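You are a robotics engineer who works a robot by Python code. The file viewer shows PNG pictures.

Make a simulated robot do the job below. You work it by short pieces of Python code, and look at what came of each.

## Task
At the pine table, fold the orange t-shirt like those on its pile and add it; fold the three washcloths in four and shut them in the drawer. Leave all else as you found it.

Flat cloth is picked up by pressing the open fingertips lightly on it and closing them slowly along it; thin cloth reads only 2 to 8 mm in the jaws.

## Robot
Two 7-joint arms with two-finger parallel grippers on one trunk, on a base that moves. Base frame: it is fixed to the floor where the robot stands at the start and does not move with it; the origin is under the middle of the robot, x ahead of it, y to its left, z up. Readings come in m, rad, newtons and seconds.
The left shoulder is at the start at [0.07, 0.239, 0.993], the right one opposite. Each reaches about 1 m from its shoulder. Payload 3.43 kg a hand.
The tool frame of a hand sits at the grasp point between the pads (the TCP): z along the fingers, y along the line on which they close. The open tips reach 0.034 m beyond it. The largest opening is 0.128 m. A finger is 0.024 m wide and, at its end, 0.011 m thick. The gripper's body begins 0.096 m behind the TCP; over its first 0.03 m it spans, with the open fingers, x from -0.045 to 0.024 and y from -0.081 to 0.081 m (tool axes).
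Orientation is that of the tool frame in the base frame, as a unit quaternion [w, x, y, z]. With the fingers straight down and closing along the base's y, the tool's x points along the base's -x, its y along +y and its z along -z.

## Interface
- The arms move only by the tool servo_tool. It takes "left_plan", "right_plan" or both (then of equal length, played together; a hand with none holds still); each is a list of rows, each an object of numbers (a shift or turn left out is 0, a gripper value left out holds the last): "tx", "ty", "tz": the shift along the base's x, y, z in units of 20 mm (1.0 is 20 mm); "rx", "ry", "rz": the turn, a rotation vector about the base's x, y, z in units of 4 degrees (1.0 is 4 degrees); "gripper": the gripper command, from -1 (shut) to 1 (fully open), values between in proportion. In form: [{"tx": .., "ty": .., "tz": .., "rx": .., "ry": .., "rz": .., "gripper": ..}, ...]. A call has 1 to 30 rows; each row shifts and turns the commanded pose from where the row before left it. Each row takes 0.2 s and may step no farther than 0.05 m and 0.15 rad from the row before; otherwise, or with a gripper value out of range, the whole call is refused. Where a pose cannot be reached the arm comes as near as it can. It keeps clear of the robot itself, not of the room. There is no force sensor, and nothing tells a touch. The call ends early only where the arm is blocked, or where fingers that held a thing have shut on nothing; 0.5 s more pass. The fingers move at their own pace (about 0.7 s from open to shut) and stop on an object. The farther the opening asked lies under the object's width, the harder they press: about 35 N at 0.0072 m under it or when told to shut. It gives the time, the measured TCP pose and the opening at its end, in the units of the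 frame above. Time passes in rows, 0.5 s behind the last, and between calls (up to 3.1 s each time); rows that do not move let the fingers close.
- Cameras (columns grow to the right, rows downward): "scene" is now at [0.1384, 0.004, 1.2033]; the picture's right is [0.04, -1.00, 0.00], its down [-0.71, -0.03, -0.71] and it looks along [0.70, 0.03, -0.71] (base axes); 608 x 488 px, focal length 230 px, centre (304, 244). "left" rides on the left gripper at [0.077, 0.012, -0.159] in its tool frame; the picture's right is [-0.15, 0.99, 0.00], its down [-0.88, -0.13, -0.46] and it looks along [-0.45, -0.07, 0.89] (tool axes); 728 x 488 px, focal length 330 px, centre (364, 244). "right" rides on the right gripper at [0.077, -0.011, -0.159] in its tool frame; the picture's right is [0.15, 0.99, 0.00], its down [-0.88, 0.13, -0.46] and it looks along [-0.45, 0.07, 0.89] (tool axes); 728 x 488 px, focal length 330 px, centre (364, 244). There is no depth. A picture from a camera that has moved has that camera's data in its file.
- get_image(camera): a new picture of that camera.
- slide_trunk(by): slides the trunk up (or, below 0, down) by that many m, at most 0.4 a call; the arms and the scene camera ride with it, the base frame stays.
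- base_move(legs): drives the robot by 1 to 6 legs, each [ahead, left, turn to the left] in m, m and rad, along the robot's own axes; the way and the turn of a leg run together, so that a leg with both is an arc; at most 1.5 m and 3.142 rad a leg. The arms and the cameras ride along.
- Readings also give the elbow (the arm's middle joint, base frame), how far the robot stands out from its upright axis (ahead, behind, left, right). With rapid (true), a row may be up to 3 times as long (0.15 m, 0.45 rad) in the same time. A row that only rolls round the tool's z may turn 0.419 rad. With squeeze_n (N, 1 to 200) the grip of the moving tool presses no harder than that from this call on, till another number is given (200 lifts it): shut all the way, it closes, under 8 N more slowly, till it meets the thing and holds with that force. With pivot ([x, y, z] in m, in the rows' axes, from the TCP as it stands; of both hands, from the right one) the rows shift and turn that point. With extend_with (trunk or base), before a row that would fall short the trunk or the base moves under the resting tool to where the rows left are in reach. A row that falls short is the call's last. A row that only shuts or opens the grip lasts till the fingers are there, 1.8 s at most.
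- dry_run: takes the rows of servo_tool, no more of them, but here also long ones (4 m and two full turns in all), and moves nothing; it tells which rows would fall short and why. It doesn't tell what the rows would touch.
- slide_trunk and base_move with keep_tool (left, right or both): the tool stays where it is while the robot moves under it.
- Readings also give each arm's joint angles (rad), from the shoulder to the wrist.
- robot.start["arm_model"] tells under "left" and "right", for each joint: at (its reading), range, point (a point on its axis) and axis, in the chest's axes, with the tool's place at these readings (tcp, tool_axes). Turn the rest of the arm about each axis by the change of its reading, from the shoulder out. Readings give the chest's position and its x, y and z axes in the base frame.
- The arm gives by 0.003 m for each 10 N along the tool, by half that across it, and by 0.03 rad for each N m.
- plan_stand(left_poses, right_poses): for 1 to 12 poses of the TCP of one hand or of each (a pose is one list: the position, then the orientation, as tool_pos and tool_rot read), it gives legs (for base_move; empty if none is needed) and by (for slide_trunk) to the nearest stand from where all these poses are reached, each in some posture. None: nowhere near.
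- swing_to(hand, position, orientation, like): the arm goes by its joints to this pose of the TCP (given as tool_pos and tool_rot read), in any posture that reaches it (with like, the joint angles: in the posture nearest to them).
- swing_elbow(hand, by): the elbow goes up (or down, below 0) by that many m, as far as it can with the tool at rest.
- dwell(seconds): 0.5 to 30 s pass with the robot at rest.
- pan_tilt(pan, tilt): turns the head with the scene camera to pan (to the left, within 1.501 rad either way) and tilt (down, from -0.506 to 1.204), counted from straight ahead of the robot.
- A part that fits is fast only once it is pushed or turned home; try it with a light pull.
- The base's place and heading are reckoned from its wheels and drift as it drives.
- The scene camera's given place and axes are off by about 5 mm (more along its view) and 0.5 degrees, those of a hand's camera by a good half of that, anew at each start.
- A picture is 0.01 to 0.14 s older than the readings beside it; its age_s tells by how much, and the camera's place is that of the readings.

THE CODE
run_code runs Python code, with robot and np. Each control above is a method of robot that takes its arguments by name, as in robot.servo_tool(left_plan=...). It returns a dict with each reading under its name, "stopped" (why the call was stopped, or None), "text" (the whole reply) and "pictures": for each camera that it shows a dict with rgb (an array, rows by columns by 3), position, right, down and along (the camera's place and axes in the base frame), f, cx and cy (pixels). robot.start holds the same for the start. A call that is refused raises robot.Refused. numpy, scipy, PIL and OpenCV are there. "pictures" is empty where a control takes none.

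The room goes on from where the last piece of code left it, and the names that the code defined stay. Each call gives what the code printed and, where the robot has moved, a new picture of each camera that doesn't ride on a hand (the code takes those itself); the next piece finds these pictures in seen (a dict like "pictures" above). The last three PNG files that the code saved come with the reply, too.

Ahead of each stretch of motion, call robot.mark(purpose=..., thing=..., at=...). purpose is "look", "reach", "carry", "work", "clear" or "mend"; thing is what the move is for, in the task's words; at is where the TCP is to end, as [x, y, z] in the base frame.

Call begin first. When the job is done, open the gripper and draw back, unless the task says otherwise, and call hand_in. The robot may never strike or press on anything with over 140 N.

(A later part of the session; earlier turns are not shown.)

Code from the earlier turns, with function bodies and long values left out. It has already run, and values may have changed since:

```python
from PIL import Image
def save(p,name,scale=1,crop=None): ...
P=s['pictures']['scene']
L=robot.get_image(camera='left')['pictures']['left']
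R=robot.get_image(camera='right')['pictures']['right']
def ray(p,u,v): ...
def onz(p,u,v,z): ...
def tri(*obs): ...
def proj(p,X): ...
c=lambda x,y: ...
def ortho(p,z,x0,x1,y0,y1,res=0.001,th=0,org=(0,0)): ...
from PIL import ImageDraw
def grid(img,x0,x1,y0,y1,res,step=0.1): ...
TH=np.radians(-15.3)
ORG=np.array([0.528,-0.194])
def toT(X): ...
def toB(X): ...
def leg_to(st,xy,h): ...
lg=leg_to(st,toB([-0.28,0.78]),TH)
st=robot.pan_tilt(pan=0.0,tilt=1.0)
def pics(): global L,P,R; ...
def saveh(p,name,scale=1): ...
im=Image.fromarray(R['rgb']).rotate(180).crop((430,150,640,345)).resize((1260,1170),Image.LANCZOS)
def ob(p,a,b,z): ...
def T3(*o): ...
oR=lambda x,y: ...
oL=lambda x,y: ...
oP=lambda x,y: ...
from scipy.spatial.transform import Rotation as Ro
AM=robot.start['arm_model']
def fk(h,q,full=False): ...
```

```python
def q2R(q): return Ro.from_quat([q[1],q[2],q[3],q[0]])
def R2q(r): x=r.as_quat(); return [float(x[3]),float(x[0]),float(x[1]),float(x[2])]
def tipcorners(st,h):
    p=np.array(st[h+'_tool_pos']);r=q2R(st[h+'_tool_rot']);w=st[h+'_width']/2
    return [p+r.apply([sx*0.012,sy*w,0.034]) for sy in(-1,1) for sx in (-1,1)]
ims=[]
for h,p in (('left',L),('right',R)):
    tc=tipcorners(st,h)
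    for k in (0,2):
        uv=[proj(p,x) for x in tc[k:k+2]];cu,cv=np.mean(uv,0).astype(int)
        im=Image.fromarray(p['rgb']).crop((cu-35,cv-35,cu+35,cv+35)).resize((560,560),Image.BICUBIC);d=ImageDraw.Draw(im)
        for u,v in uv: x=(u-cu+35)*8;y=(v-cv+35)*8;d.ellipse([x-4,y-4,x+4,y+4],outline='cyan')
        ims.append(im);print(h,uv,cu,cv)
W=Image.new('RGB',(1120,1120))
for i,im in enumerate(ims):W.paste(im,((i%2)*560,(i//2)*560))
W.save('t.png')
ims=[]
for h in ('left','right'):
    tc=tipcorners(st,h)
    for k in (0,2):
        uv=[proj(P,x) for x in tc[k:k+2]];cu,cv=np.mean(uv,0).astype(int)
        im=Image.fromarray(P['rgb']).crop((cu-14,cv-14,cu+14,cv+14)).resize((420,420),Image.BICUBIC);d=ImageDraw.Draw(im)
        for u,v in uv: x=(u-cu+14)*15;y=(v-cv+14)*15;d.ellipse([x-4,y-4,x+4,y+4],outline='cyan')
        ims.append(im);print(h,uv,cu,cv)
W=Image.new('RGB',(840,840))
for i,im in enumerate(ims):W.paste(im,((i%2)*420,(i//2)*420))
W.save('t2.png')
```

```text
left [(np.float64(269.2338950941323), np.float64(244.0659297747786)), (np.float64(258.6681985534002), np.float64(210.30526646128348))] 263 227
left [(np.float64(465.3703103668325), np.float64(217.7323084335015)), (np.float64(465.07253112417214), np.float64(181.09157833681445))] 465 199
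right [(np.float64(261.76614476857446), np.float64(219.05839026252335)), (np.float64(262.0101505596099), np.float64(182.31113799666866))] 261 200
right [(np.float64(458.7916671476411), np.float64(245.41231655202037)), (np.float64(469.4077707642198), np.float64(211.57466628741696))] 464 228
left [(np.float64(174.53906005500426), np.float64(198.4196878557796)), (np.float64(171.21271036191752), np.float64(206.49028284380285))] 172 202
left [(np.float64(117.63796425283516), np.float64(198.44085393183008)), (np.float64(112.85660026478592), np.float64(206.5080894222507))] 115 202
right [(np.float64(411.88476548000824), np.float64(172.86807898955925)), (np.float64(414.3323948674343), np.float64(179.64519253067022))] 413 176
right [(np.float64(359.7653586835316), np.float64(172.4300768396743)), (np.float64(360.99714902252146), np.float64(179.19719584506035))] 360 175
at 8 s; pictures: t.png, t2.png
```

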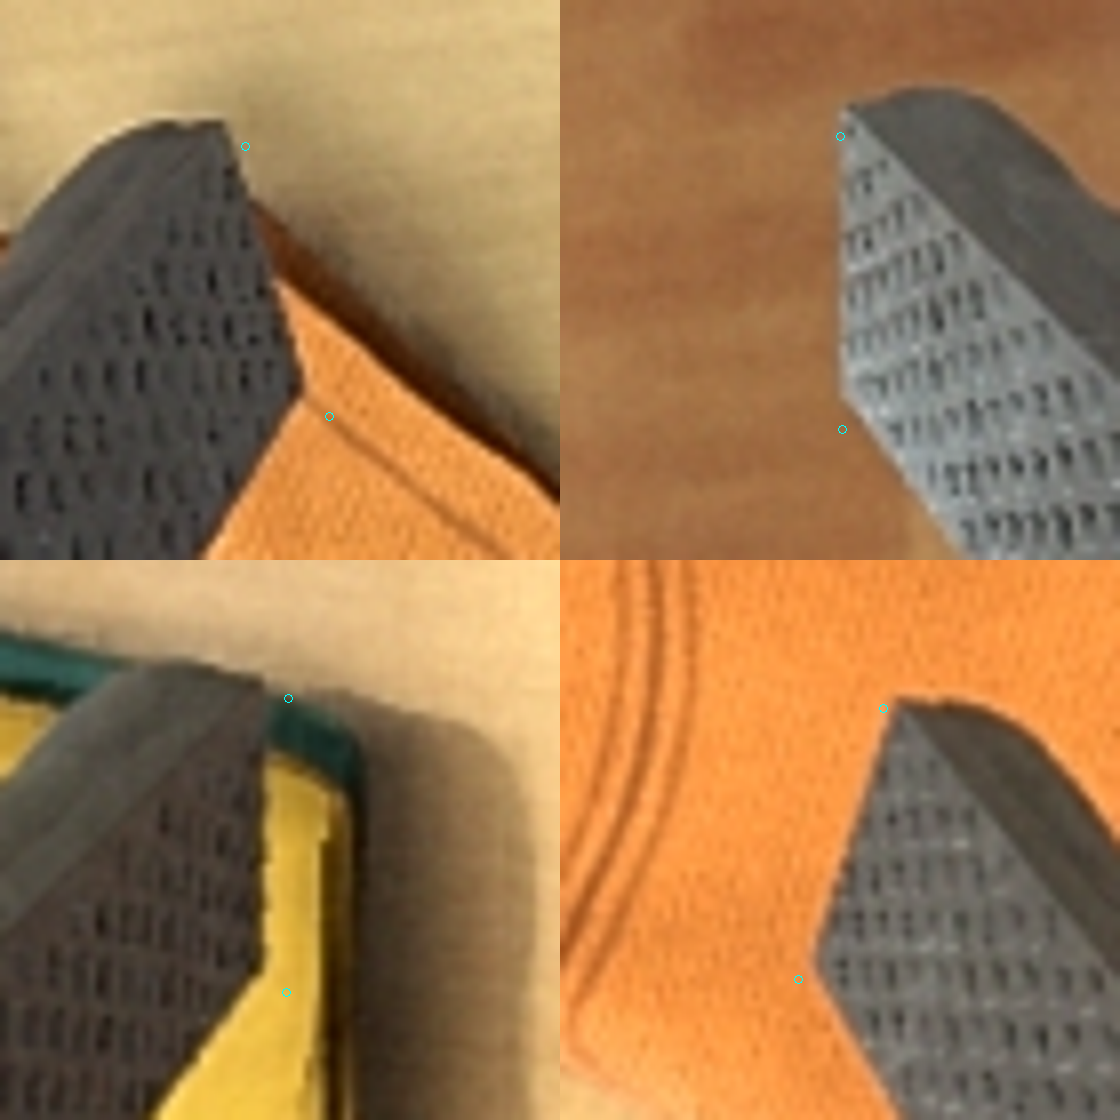

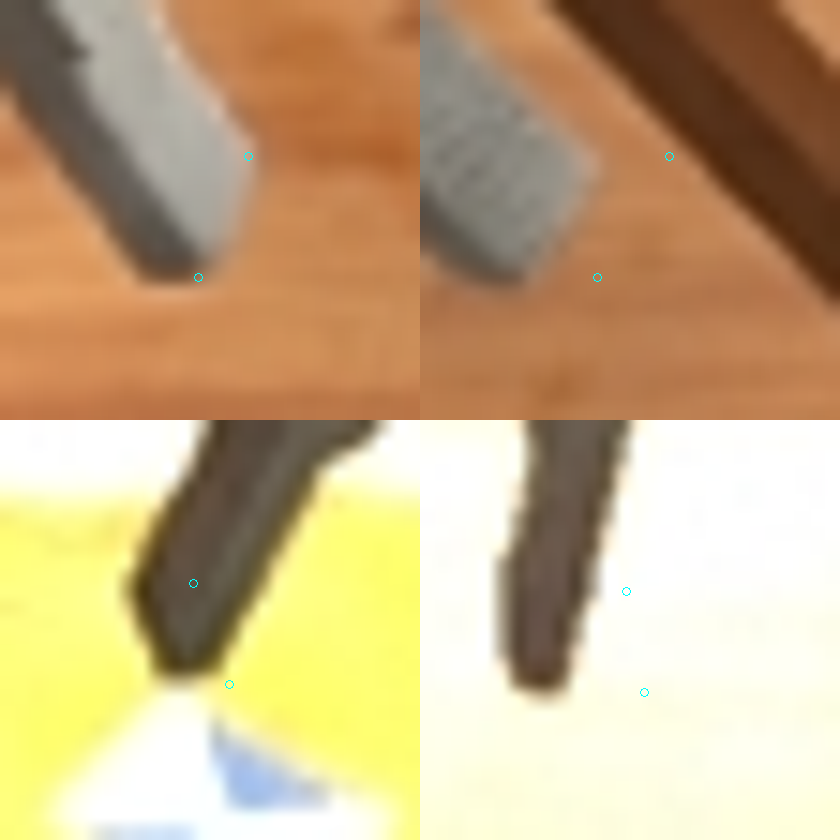

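```python
from scipy.optimize import least_squares
RAW=dict(scene=P,left=L,right=R)
def corr(p,e):
    M=np.array([p['right'],p['down'],p['along']]).T
    U,_,Vt=np.linalg.svd(M);M=U@Vt
    M2=M@Ro.from_rotvec(e[:3]).as_matrix()
    q=dict(p);q['position']=np.array(p['position'])+M@e[3:];q['right'],q['down'],q['along']=M2.T
    return q
known=[]
tcL=tipcorners(st,'left');tcR=tipcorners(st,'right')
def hp(cu,cv,x,y,s=8,n=35): return (x/s+cu-n,y/s+cv-n)
known+=[('left',tcL[0],hp(263,227,304,392)),('left',tcL[1],hp(263,227,225,122)),('left',tcL[2],hp(465,199,840-560,388)),('left',tcL[3],hp(465,199,845-560,106))]
known+=[('right',tcR[0],hp(261,200,265,967-560)),('right',tcR[1],hp(261,200,267,680-560)),('right',tcR[2],hp(464,228,813-560,957-560)),('right',tcR[3],hp(464,228,896-560,698-560))]
known+=[('scene',tcL[2],hp(115,202,600-420,165,15,14)),('scene',tcL[3],hp(115,202,527-420,285,15,14)),('scene',tcR[0],hp(413,176,125,590-420,15,14)),('scene',tcR[1],hp(413,176,160,680-420,15,14)),('scene',tcR[3],hp(360,175,567-420,695-420,15,14))]
nm={id(P):'scene',id(L):'left',id(R):'right'}
tr=[(oR(66,390),oL(158,293),oP(147,353)),(oR(229,293),oL(322,200),oP(260,288)),(oR(600,290),oL(688,200),oP(510,286)),(oR(641,482),oL(724,385),oP(539,409)),(oR(765,385),oP(622,345)),(oR(692,502),oP(576,424)),(oL(287,722),oP(240,649)),(oR(810,480),oP(657,408)),(oR(1173,484),oP(906,410)),(oR(1190,421),oP(919,363))]
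X0=np.array([tri(*t)[0] for t in tr])
tr=[[(nm[id(p)],u,v) for p,u,v in t] for t in tr]
def res(x):
    E=dict(scene=x[:6],left=x[6:12],right=x[12:18]);C={k:corr(RAW[k],E[k]) for k in E};X=x[18:].reshape(-1,3);r=[]
    for k,Xk,uv in known: r+=list((np.array(proj(C[k],Xk))-uv)/(0.6 if k=='scene' else 1.2))
    for t,Xk in zip(tr,X):
        for k,u,v in t: r+=list((np.array(proj(C[k],Xk))-(u,v))/(0.5 if k=='scene' else 1.0))
    r+=list(x[:3]/0.007)+list(x[3:6]/[0.004,0.004,0.007])
    for o in (6,12): r+=list(x[o:o+3]/0.004)+list(x[o+3:o+6]/[0.002,0.002,0.004])
    r+=list((X[:7,2]-X[:7,2].mean())/0.002)+list((X[7:,2]-X[7:,2].mean())/0.002)
    return np.array(r)
so=least_squares(res,np.r_[np.zeros(18),X0.ravel()],x_scale=0.01)
ERR=dict(scene=so.x[:6],left=so.x[6:12],right=so.x[12:18]);print(ERR,np.sqrt(np.mean(so.fun**2)))
for x in so.x[18:].reshape(-1,3): print(toT(x))
def pics():
    global P,L,R
    for k in ('scene','left','right'): RAW[k]=robot.get_image(camera=k)['pictures'][k]
    P,L,R=[corr(RAW[k],ERR[k]) for k in ('scene','left','right')]
pics()
grid(ortho(P,0.76,-0.1,0.7,-0.1,1.2,0.001,TH,ORG),-0.1,0.7,-0.1,1.2,0.001).save('o.png')
```

```text
{'scene': array([ 0.0031,  0.0087,  0.0052,  0.0042,  0.002 , -0.0024]), 'left': array([-0.0027,  0.0017, -0.0033,  0.0005,  0.0016,  0.0027]), 'right': array([ 0.0023, -0.0029, -0.0028,  0.001 ,  0.0014,  0.0046])} 0.6067210541371074
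[0.3458 1.0412 0.7611]
[0.4107 0.9288 0.7618]
[0.4124 0.6771 0.7619]
[0.2844 0.6502 0.7613]
[0.3507 0.5655 0.7607]
[0.2702 0.6144 0.762 ]
[0.0503 0.951  0.7602]
[0.2846 0.5342 0.7649]
[0.2822 0.2864 0.7646]
[0.3255 0.2754 0.7659]
at 8 s; pictures: o.png
```

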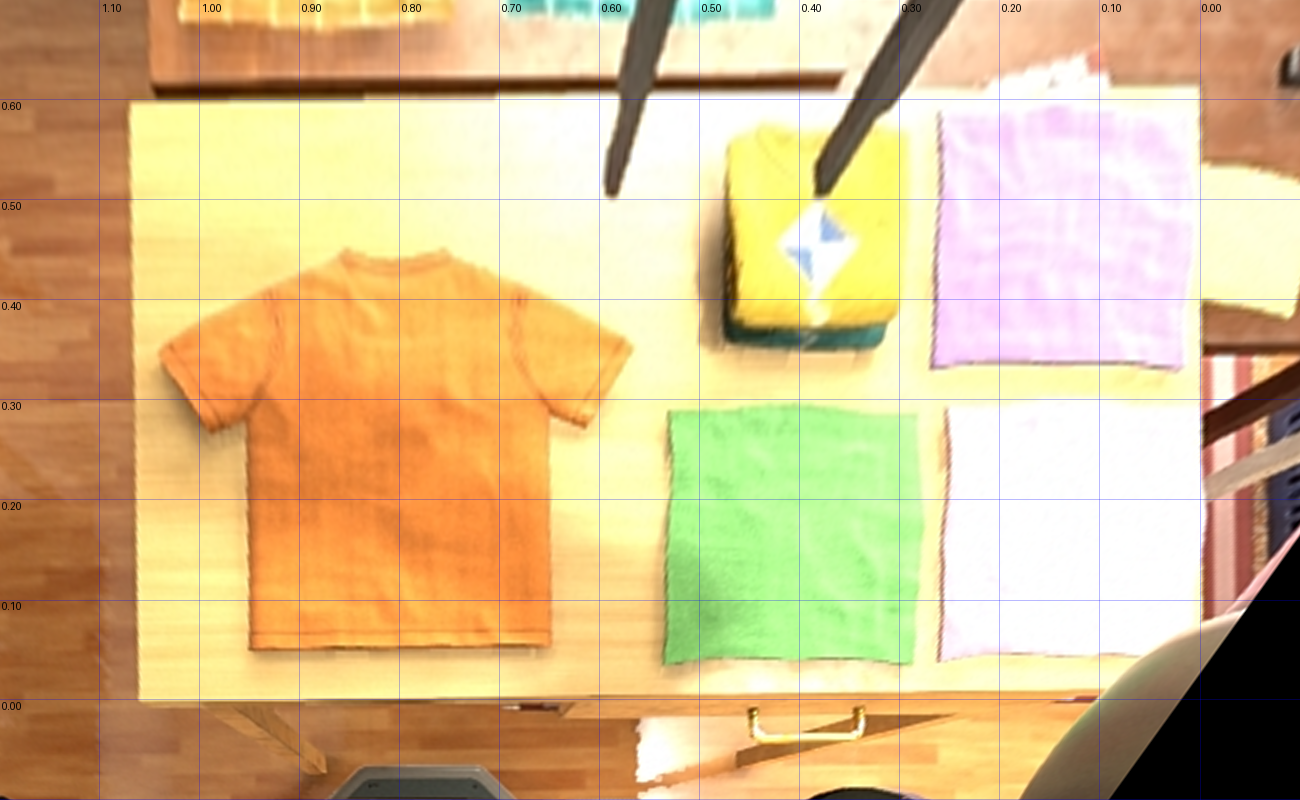

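```python
from scipy.spatial.transform import Slerp
RD=Ro.from_rotvec([0,np.pi,0])
def ori(yaw=0,lean_a=0,lean_b=0):
    # yaw about z (deg); then the body leans toward +a / +b by these angles (deg)
    return Ro.from_rotvec(np.radians([-lean_b,lean_a,0]))*Ro.from_euler('z',yaw,degrees=True)*RD
def RT(): return Ro.from_euler('z',TH)
def meas(st,h):
    r=q2R(st[h+'_tool_rot']);p=np.array(st[h+'_tool_pos'])+r.apply([0,0,0.034])
    return toT(p),RT().inv()*r,st[h+'_width']
CMD={h:meas(st,h) for h in ('left','right')}
def tcpB(w): 
    r=RT()*w[1]; return toB(w[0])-r.apply([0,0,0.034]),r
def rows_of(start,wps):
    rows=[];p0,r0=tcpB(start);w0=start[2]
    for w in wps:
        p,r=tcpB(w);d=(p-p0)/0.02;rv=np.degrees((r*r0.inv()).as_rotvec())/4
        row=dict(tx=float(d[0]),ty=float(d[1]),tz=float(d[2]),rx=float(rv[0]),ry=float(rv[1]),rz=float(rv[2]))
        if abs(w[2]-w0)>1e-6: row['gripper']=float(np.clip(2*w[2]/0.128-1,-1,1))
        rows.append(row);p0,r0,w0=p,r,w[2]
    return rows
def seg(s,e,n,ease=True,via=None,wt=(0,1)):
    out=[];sl=Slerp([0,1],Ro.concatenate([s[1],e[1]]))
    pts=[np.array(s[0],float)]+[np.array(v,float) for v in (via or [])]+[np.array(e[0],float)]
    for i in range(1,n+1):
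        t=i/n;u=(0.5*t+0.5*(3*t*t-2*t**3)) if ease else t
        q=pts
        while len(q)>1: q=[(1-u)*x+u*y for x,y in zip(q[:-1],q[1:])]
        k=np.clip((t-wt[0])/(wt[1]-wt[0]),0,1)
        out.append((q[0],sl(min(u,1.0)),s[2]+(e[2]-s[2])*k))
    return out
def W_(p,r,w): return (np.array(p,float),r,w)
def show(st):
    for h in ('left','right'):
        m=meas(st,h);c_=CMD[h]
        print(h,'tip',m[0],'err',np.round((m[0]-c_[0])*1000,1),'rot err',np.round(np.degrees((m[1]*c_[1].inv()).as_rotvec()),1),'w',m[2],'elbow',toT(st[h+'_elbow']).round(2),'q',st[h+'_joint angles'])
    print('stopped:',st['stopped'],'t',st['time_s'])
def go(l=None,r=None,dry=False,**kw):
    global st
    n=max(len(l or []),len(r or []));a={}
    for h,w in (('left',l),('right',r)):
        if w: 
            w=list(w)+[w[-1]]*(n-len(w)); a[h+'_plan']=rows_of(CMD[h],w)
    if dry:
        o=robot.dry_run(**a);print(o['text']);return o
    st=robot.servo_tool(**a,**kw)
    for h,w in (('left',l),('right',r)):
        if w: CMD[h]=w[-1]
    if st['stopped']: print(st['text'])
    show(st);return st
def mark(purpose,thing,w): robot.mark(purpose=purpose,thing=thing,at=[round(float(v),3) for v in tcpB(w)[0]])
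ZT=0.756
hl=W_([0.078,0.675,0.785],ori(),0.036);hr=W_([0.335,0.601,0.785],ori(),0.036)
l=seg(CMD['left'],hl,14,via=[[0.08,0.70,0.92]]);r=seg(CMD['right'],hr,14)
go(l,r,dry=True)
l2=l[::2]+[hl]+seg(hl,W_([0.078,0.76,0.775],ori(0,0,30),0),8,via=[[0.078,0.72,0.84]]);r2=r[::2]+[hr]+seg(hr,W_([0.335,0.82,0.775],ori(0,0,30),0),8,via=[[0.335,0.72,0.93]])
go(l2,r2,dry=True)
```

```text
every row is in reach
every row is in reach
at 8 s; pictures: scene
```

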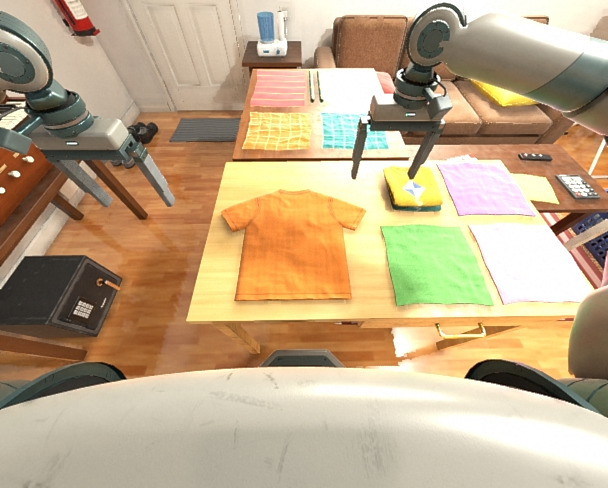

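```python
l=seg(CMD['left'],hl,16,via=[[0.10,0.82,0.90]]);r=seg(CMD['right'],hr,16)
print(max(np.linalg.norm([x['tx'],x['ty'],x['tz']])*0.02 for x in rows_of(CMD['left'],l)))
mark('reach','orange t-shirt',hr)
go(l,r)
pics();saveh(L,'l.png',1.5);saveh(R,'r.png',1.5)
```

```text
0.04196854218166846
left tip [0.0777 0.6745 0.7864] err [-0.3 -0.5  1.4] rot err [ 0.1 -0.2  0.2] w 0.036 elbow [0.22 0.98 1.08] q [1.449, -0.028, -1.716, 2.091, 1.388, -1.515, 2.133]
right tip [0.334  0.6001 0.7857] err [-1.  -0.9  0.7] rot err [ 0.1  0.1 -0.1] w 0.036 elbow [0.16 0.31 1.09] q [1.419, 0.646, -1.574, 1.773, 1.429, -1.501, 1.14]
stopped: None t 12.1
at 12 s; pictures: scene, l.png, r.png
```

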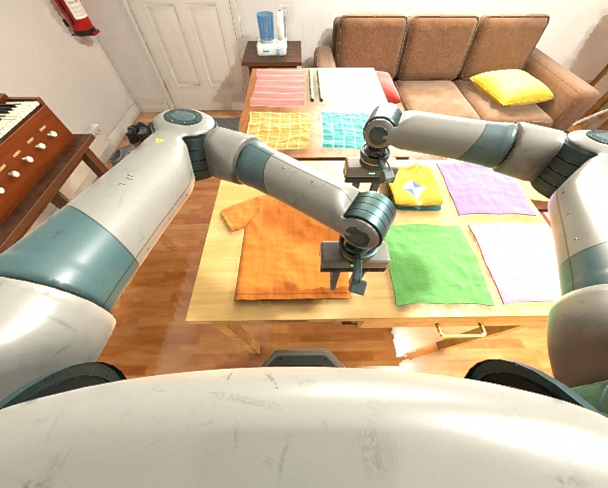

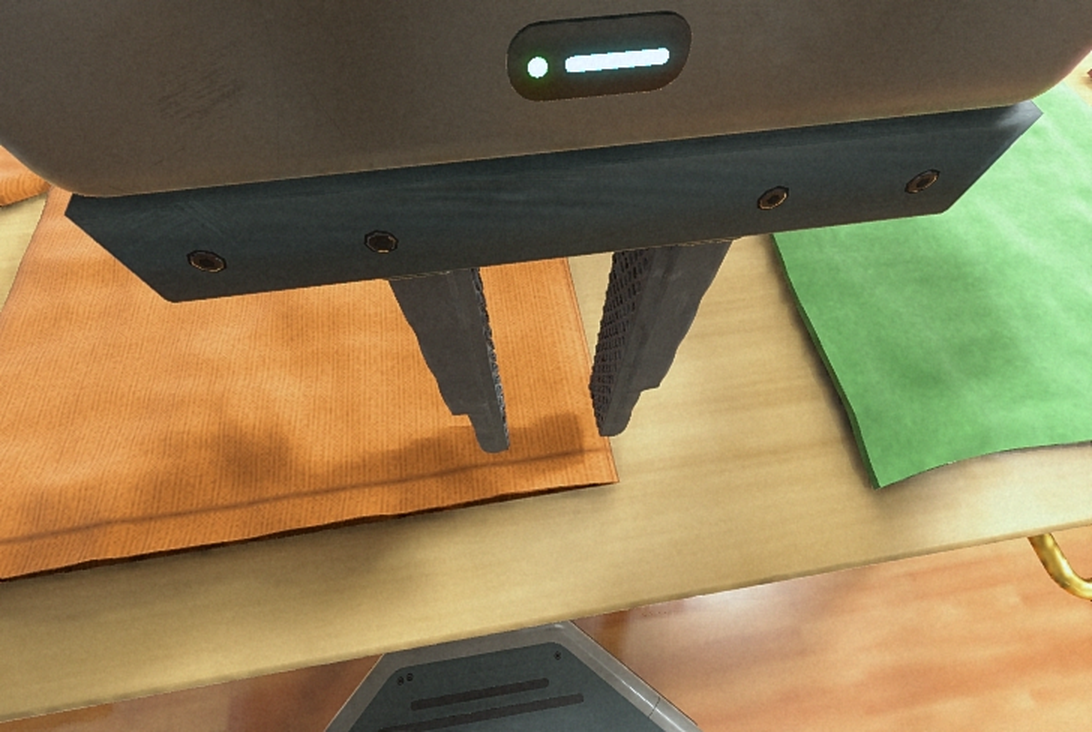

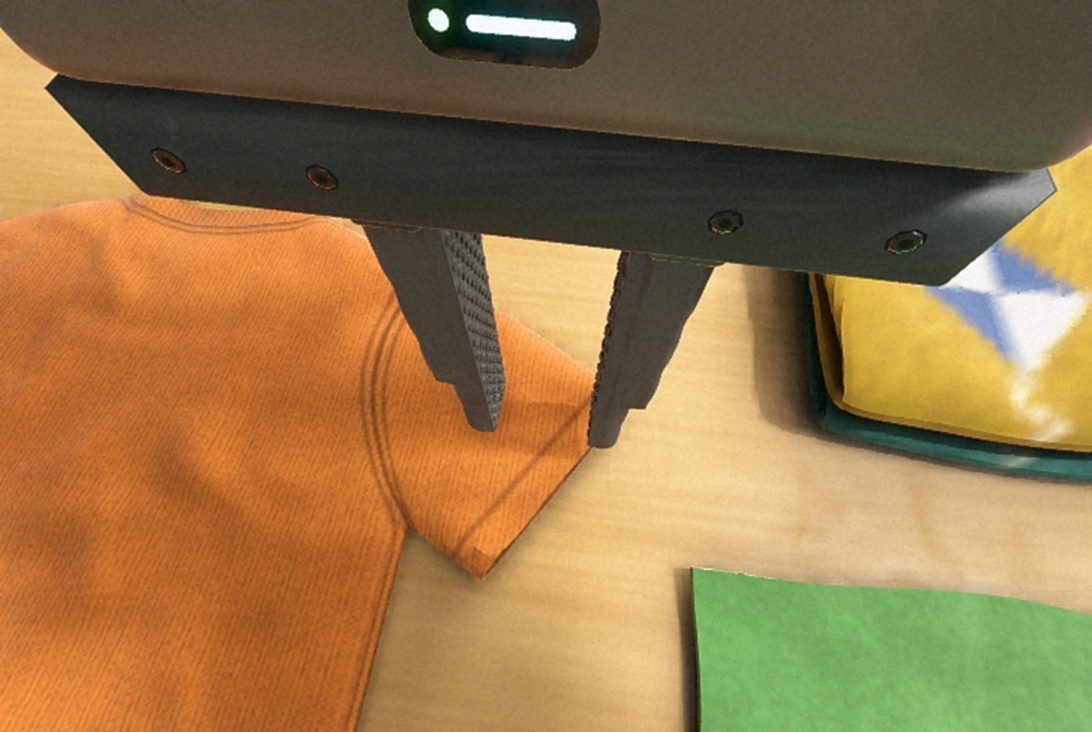

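```python
def zoom(p,a,b,z,half=0.08,res=0.00025,feet=(),step=0.02):
    im=grid(ortho(p,z,a-half,a+half,b-half,b+half,res,TH,ORG),a-half,a+half,b-half,b+half,res,step);d=ImageDraw.Draw(im)
    for w in feet:
        for s in(-1,1):
            q=[w[0]+w[1].apply([x,s*(w[2]/2+y),0]) for x,y in((-.012,0),(.012,0),(.012,.011),(-.012,.011),(-.012,0))]
            d.line([((b+half-k[1])/res,(a+half-k[0])/res) for k in q],fill='cyan',width=1)
    return im
def side(*ims,name='z.png'):
    W=Image.new('RGB',(sum(i.width for i in ims),max(i.height for i in ims)));x=0
    for i in ims: W.paste(i,(x,0));x+=i.width
    W.save(name)
side(zoom(L,0.06,0.66,0.761,feet=[hl]),zoom(R,0.32,0.6,0.761,feet=[hr]))
def hpx(p,x,y,s=1.5): return (p,728-x/s,488-y/s)
R1=corr(RAW['right'],ERR['right'])
print('green nl',T3(hpx(L,877,488),ob(P,0.7-0.664,1.2-0.664,0.76)))
print('hem r',T3(hpx(L,619,483),ob(P,0.7-0.645,1.2-0.552,0.76)))
print('green fl',T3(hpx(R,693,568),ob(P,0.7-0.412,1.2-0.669,0.76)))
print('cuff low',T3(hpx(R,484,578),ob(P,0.7-0.429,1.2-0.587,0.76)))
for q in((200,690),(600,614),(1000,545)): print('edge',toT(onz(*hpx(L,*q),0.756)))
save(P,'s.png',8,(370,150,460,225))
```

```text
green nl (array([0.0344, 0.5379, 0.764 ]), array([0.0004, 0.0004]))
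hem r (array([0.0492, 0.6508, 0.7759]), array([0.0007, 0.0007]))
green fl (array([0.2857, 0.5331, 0.7632]), array([0.0007, 0.0007]))
cuff low (array([0.2698, 0.6144, 0.7625]), array([0.0009, 0.0009]))
edge [-0.0012  0.8195  0.756 ]
edge [0.003 0.665 0.756]
edge [0.005  0.4919 0.756 ]
at 12 s; pictures: z.png, s.png
```

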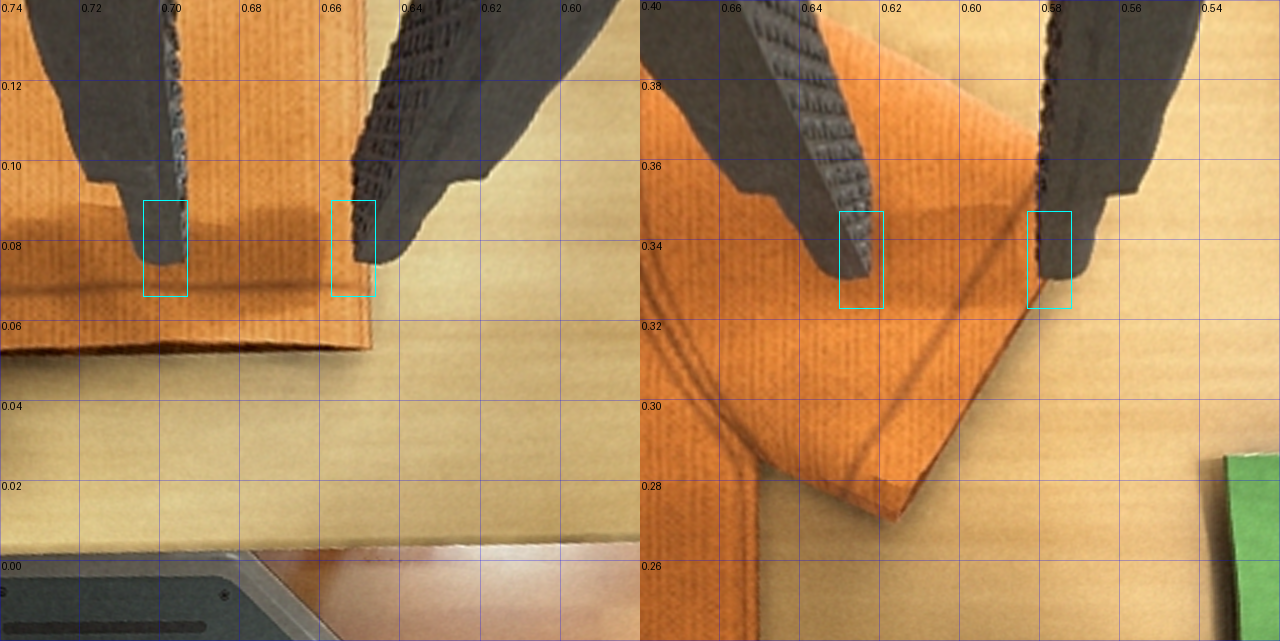

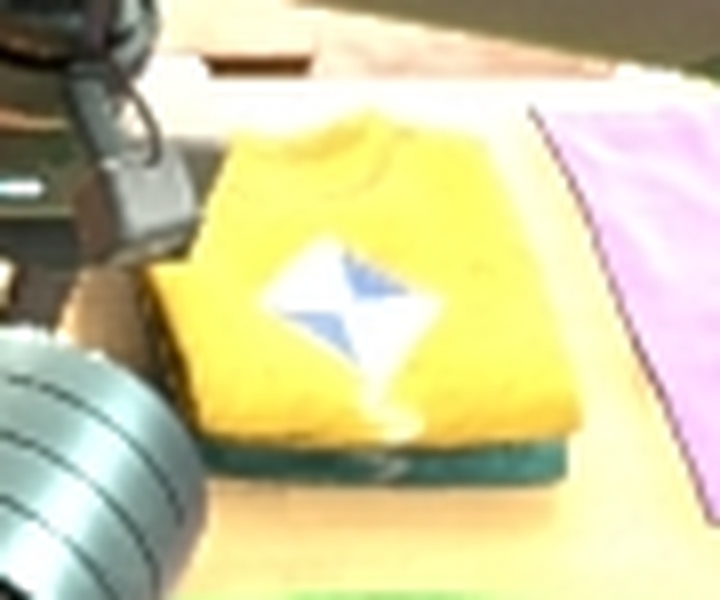

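```python
gl=W_([0.076,0.675,0.758],ori(),0.036);gr=W_([0.335,0.603,0.758],ori(),0.036)
mark('reach','orange t-shirt',gr)
go(seg(CMD['left'],gl,4),seg(CMD['right'],gr,4))
def hz(p,name=None,box=(230,110,500,340),s=2.4):
    im=Image.fromarray(p['rgb']).crop(box).rotate(180);im=im.resize((int(im.width*s),int(im.height*s)),Image.LANCZOS)
    if name: im.save(name)
    return im
pics();side(hz(L),hz(R))
```

```text
left tip [0.075  0.6752 0.7621] err [-1.   0.2  4.1] rot err [ 0.2 -0.3  0.2] w 0.036 elbow [0.22 0.98 1.07] q [1.41, -0.028, -1.758, 2.079, 1.335, -1.497, 2.129]
right tip [0.3339 0.6019 0.7627] err [-1.1 -1.1  4.7] rot err [ 0.   0.  -0.2] w 0.036 elbow [0.16 0.31 1.07] q [1.382, 0.635, -1.585, 1.754, 1.395, -1.475, 1.136]
stopped: None t 13.3
at 15 s; pictures: scene, z.png
```

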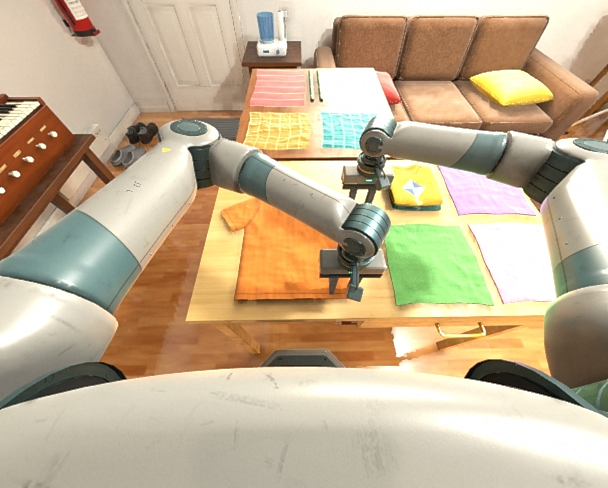

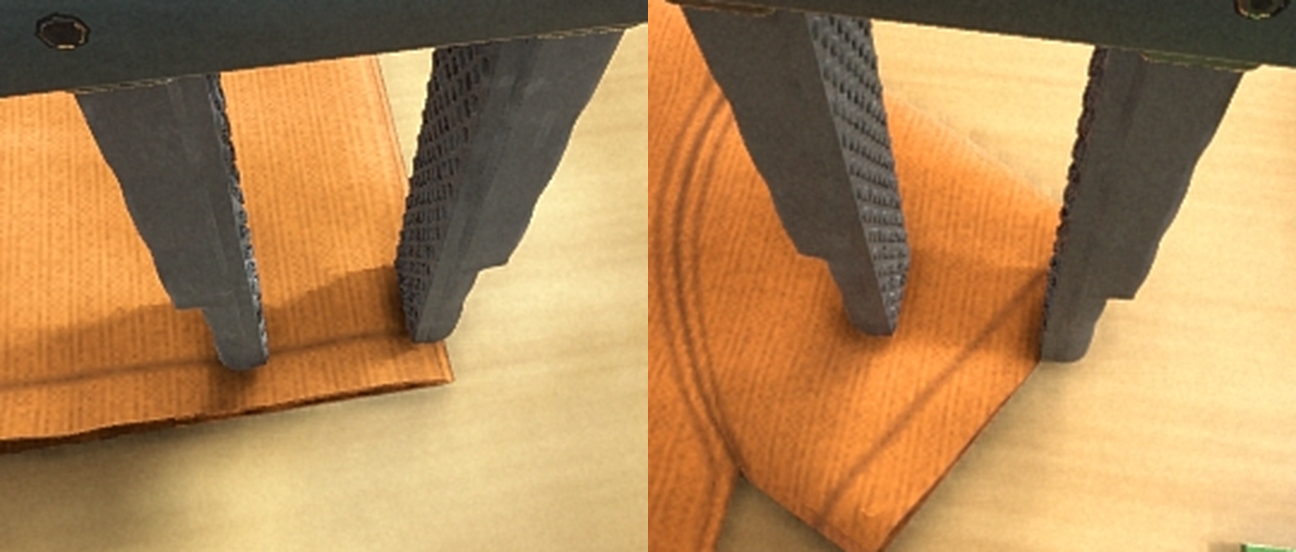

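```python
def closing(w,shift,step=0.006,dz=0.0):
    # shift: where the tip centre goes (table axes) while the opening goes to nil
    out=[];w0=w[2];x=w0
    while x-step>=0.0119:
        x-=step;out.append((w[0]+np.array(shift)*(1-x/w0)+[0,0,dz],w[1],x))
    out.append((w[0]+np.array(shift)*(1-0.004/w0)+[0,0,dz],w[1],0.0))
    return out+[out[-1]]*2
mark('reach','orange t-shirt',gr)
go(closing(gl,[0,0.016,0],dz=0.001),closing(gr,[0,0.016,0],dz=0.001))
pics();side(hz(L),hz(R))
```

```text
left tip [0.0747 0.6883 0.7624] err [-1.3 -0.9  3.4] rot err [-0.1 -0.   0. ] w 0.0038 elbow [0.22 0.99 1.07] q [1.41, 0.007, -1.758, 2.114, 1.332, -1.494, 2.128]
right tip [0.3345 0.6163 0.7627] err [-0.5 -0.9  3.7] rot err [-0.3 -0.  -0.1] w 0.0045 elbow [0.17 0.33 1.07] q [1.382, 0.604, -1.585, 1.747, 1.389, -1.484, 1.159]
stopped: None t 16.5
at 17 s; pictures: scene, z.png
```

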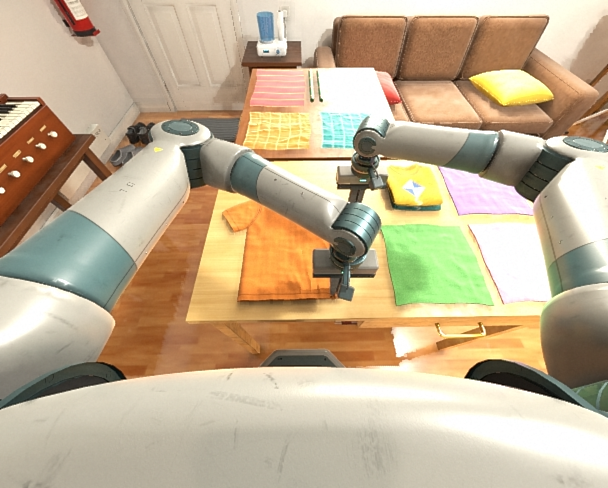

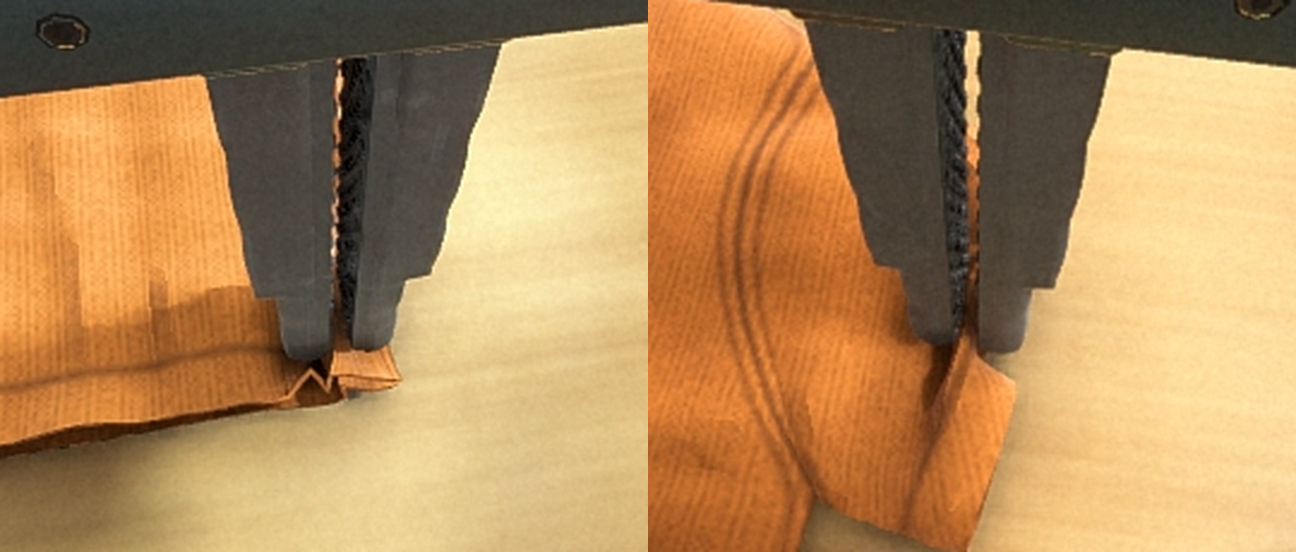

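```python
def top(p=None,name='o.png',z=0.763,a0=-0.05,a1=0.65,b0=0.25,b1=1.12,res=0.0008,step=0.05):
    im=grid(ortho(p or P,z,a0,a1,b0,b1,res,TH,ORG),a0,a1,b0,b1,res,step)
    if name: im.save(name)
    return im
top();side(top(L,None,a0=0,a1=0.3,b0=0.6,b1=1.0,res=0.0006),top(R,None,a0=0.2,a1=0.5,b0=0.55,b1=0.95,res=0.0006))
```

```text
at 17 s; pictures: o.png, z.png
```

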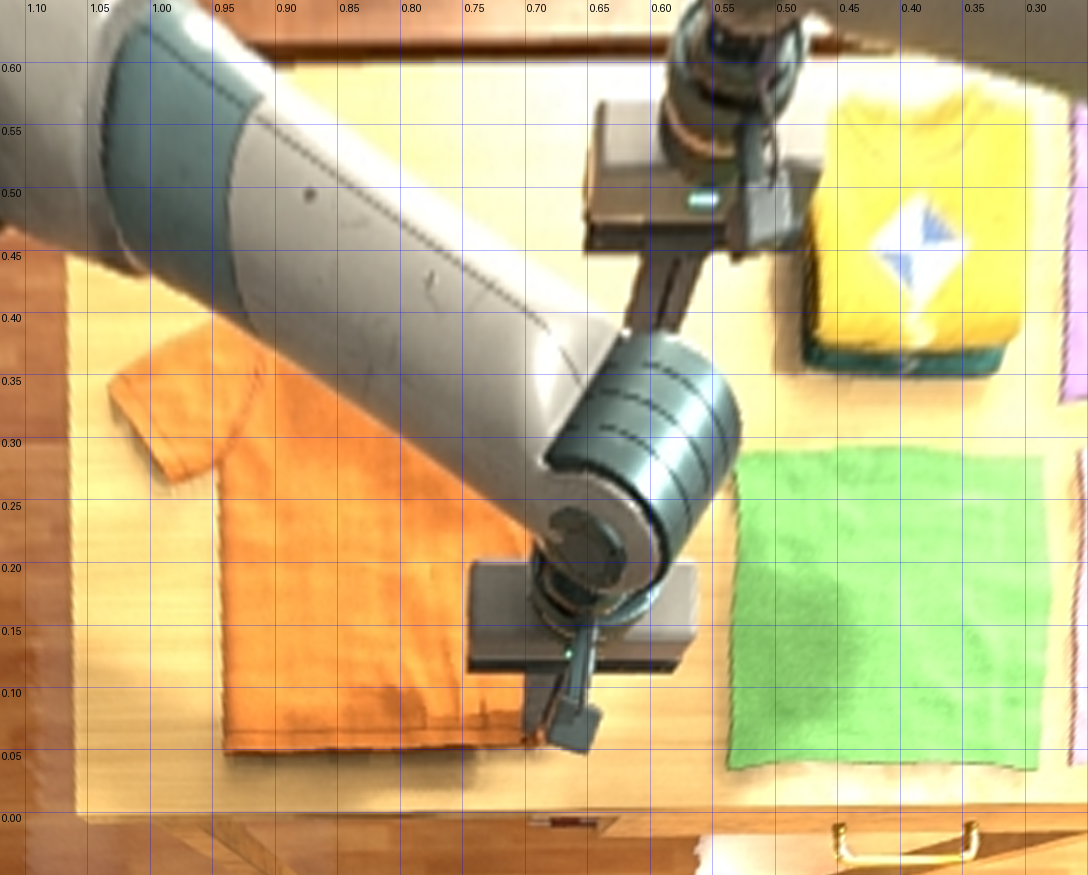

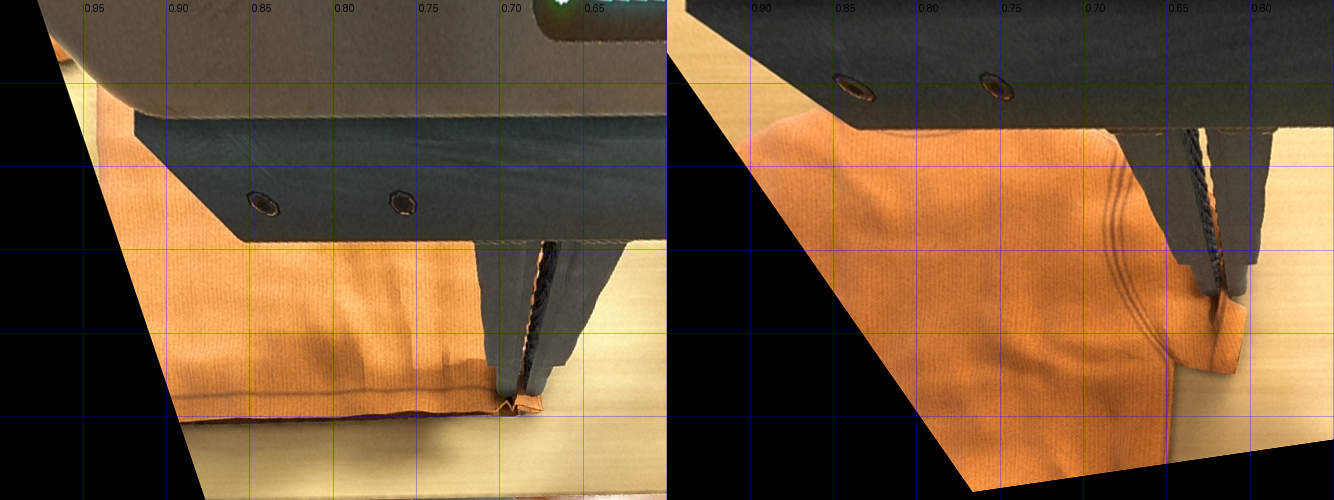

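```python
def arc(s,e,h,n,rot_t=(0,1)):
    out=[];sl=Slerp([0,1],Ro.concatenate([s[1],e[1]]))
    for i in range(1,n+1):
        t=i/n;u=0.6*t+0.4*(3*t*t-2*t**3);k=(1-np.cos(np.pi*u))/2;k=0.75*k+0.25*u
        p=s[0]*(1-k)+e[0]*k+np.array([0,0,h*np.sin(np.pi*u)])
        out.append((p,sl(float(np.clip((u-rot_t[0])/(rot_t[1]-rot_t[0]),0,1))),s[2]))
    return out
el=W_([0.078,0.745,0.780],ori(0,0,45),0);er=W_([0.333,0.808,0.780],ori(0,0,45),0)
l=arc(CMD['left'],el,0.028,16);r=arc(CMD['right'],er,0.07,16)
o=go(l,r,dry=True)
if 'every row' in o['text']:
    mark('work','orange t-shirt',er);go(l,r)
    pics();saveh(L,'l.png',1.5);saveh(R,'r.png',1.5)
```

```text
every row is in reach
left tip [0.0777 0.7451 0.7817] err [-0.3  0.1  1.7] rot err [ 0.1  0.  -0. ] w 0.0035 elbow [0.11 1.27 0.98] q [1.115, 0.696, -1.672, 2.452, 0.859, -0.833, 1.831]
right tip [0.3327 0.8078 0.7809] err [-0.3 -0.2  0.9] rot err [-0.2 -0.3  0.1] w 0.0041 elbow [0.19 0.72 1.11] q [1.531, -0.358, -2.114, 0.913, 1.614, -1.874, 1.237]
stopped: None t 21.0
at 21 s; pictures: scene, l.png, r.png
```

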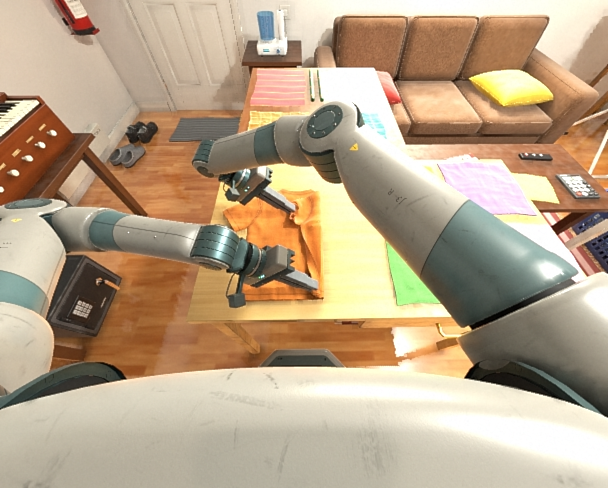

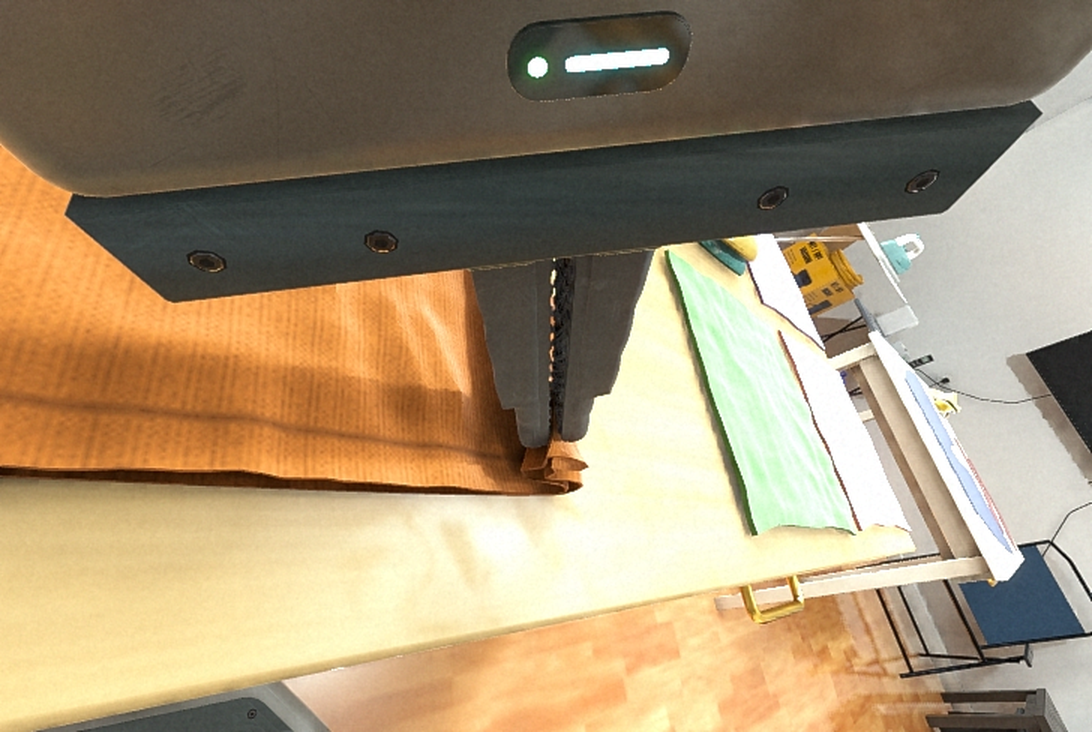

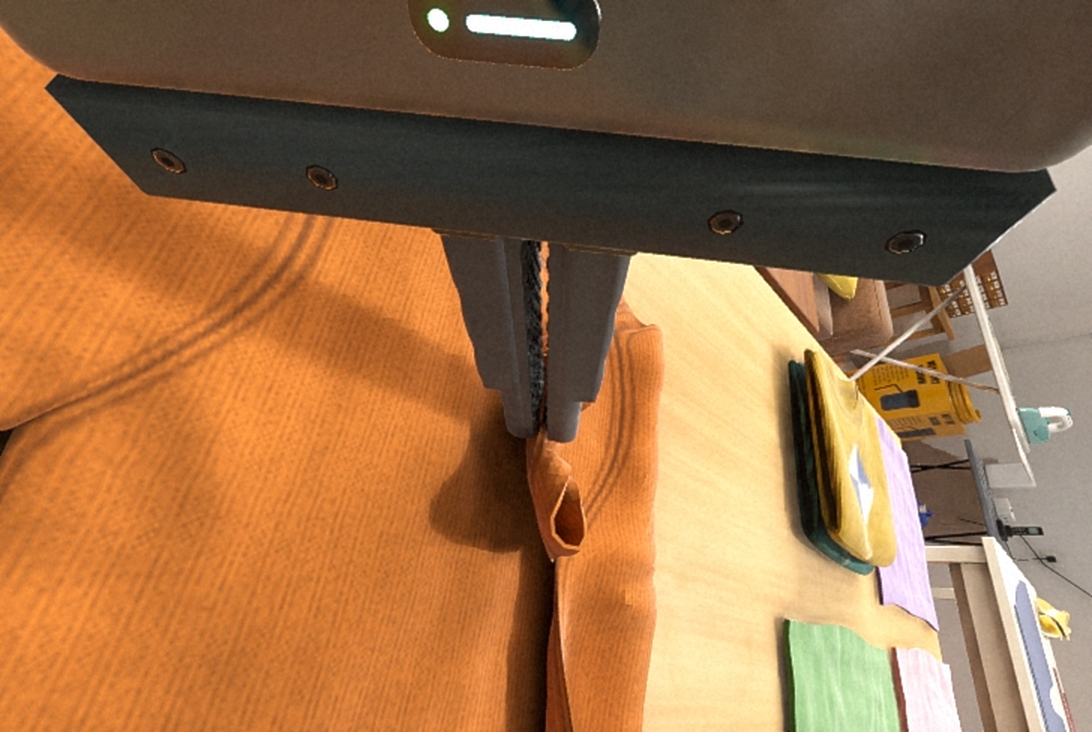

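```python
top(b0=0.55,b1=1.12,a0=-0.02,a1=0.52,res=0.0006);side(hz(L,box=(290,120,420,250),s=5),hz(R,box=(260,60,440,290),s=3.5))
save(P,'s.png',7,(210,175,350,315))
```

```text
at 21 s; pictures: o.png, z.png, s.png
```

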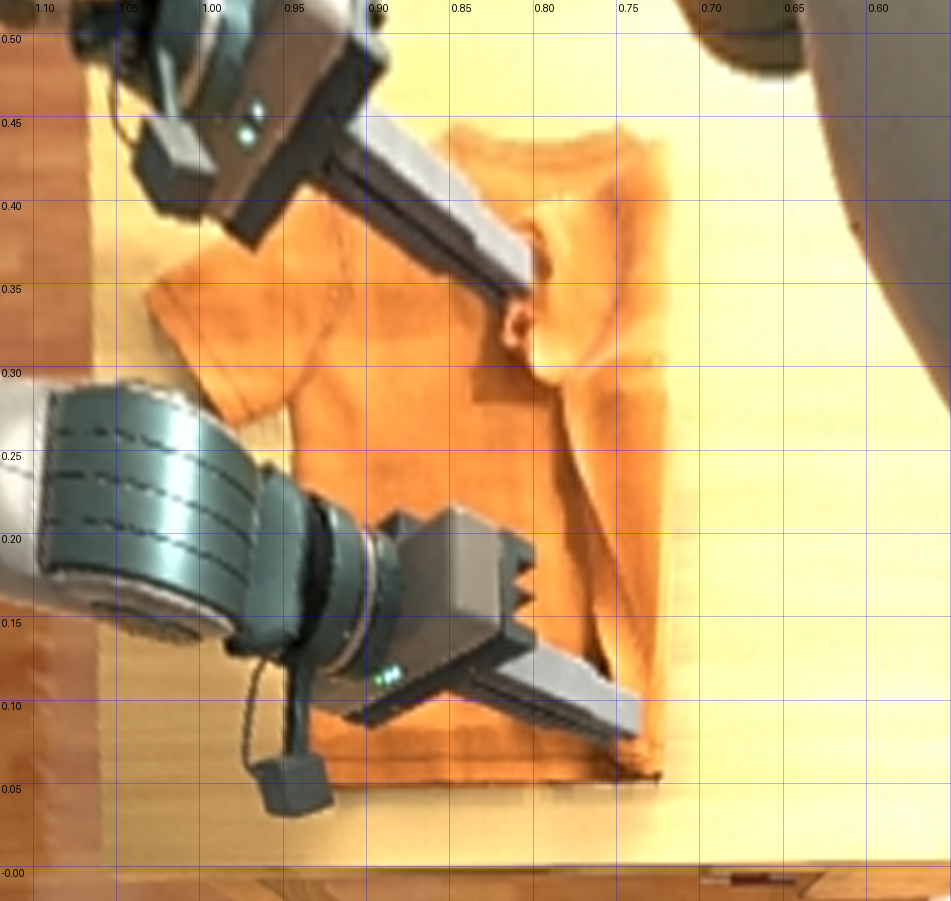

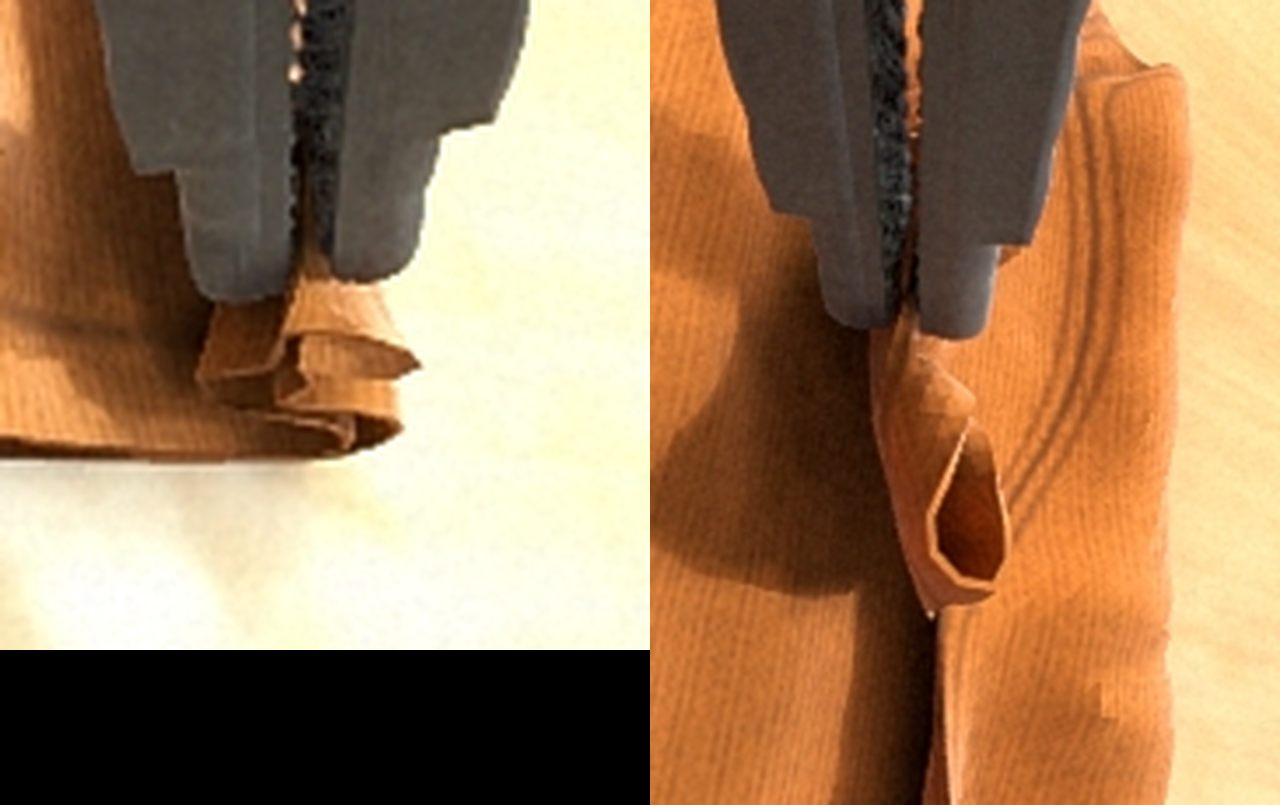

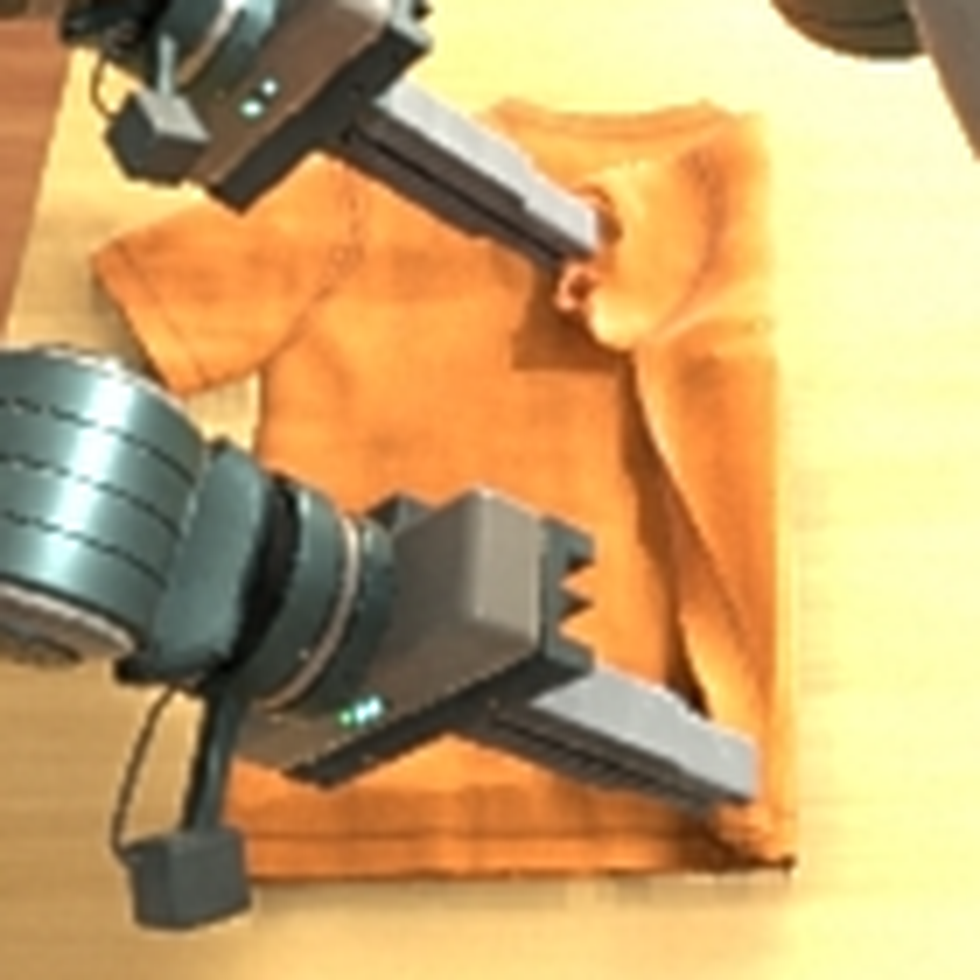

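```python
def rel(w,d,lean,wd): return (w[0]+np.array(d),lean,wd)
l1=rel(el,[0,-0.004,0.005],ori(0,0,35),0.028);r1=rel(er,[0,-0.004,0.005],ori(0,0,35),0.028)
l2=rel(el,[0,0.06,0.002],ori(0,0,15),0.028);r2=rel(er,[0,0.07,0.002],ori(0,0,15),0.028)
l=seg(el,l1,3,wt=(0,0.6))+seg(l1,l2,7);r=seg(er,r1,3,wt=(0,0.6))+seg(r1,r2,7)
o=go(l,r,dry=True)
if 'every row' in o['text']:
    mark('clear','orange t-shirt',r2);go(l,r)
    pics();side(hz(L,box=(130,60,500,340),s=1.8),hz(R,box=(130,20,500,300),s=1.8));top(b0=0.55,b1=1.12,a0=-0.02,a1=0.52,res=0.0006)
```

```text
every row is in reach
left tip [0.0772 0.805  0.784 ] err [-0.8  0.   2. ] rot err [-0.2  0.1  0.1] w 0.0274 elbow [0.18 1.19 1.06] q [1.374, 0.49, -1.726, 2.471, 1.155, -1.318, 2.011]
right tip [0.3323 0.8783 0.7833] err [-0.7  0.3  1.3] rot err [ 0.   0.2 -0. ] w 0.0281 elbow [0.22 0.64 1.13] q [1.566, -0.154, -1.857, 1.183, 1.613, -1.559, 1.339]
stopped: None t 23.6
at 24 s; pictures: scene, z.png, o.png
```

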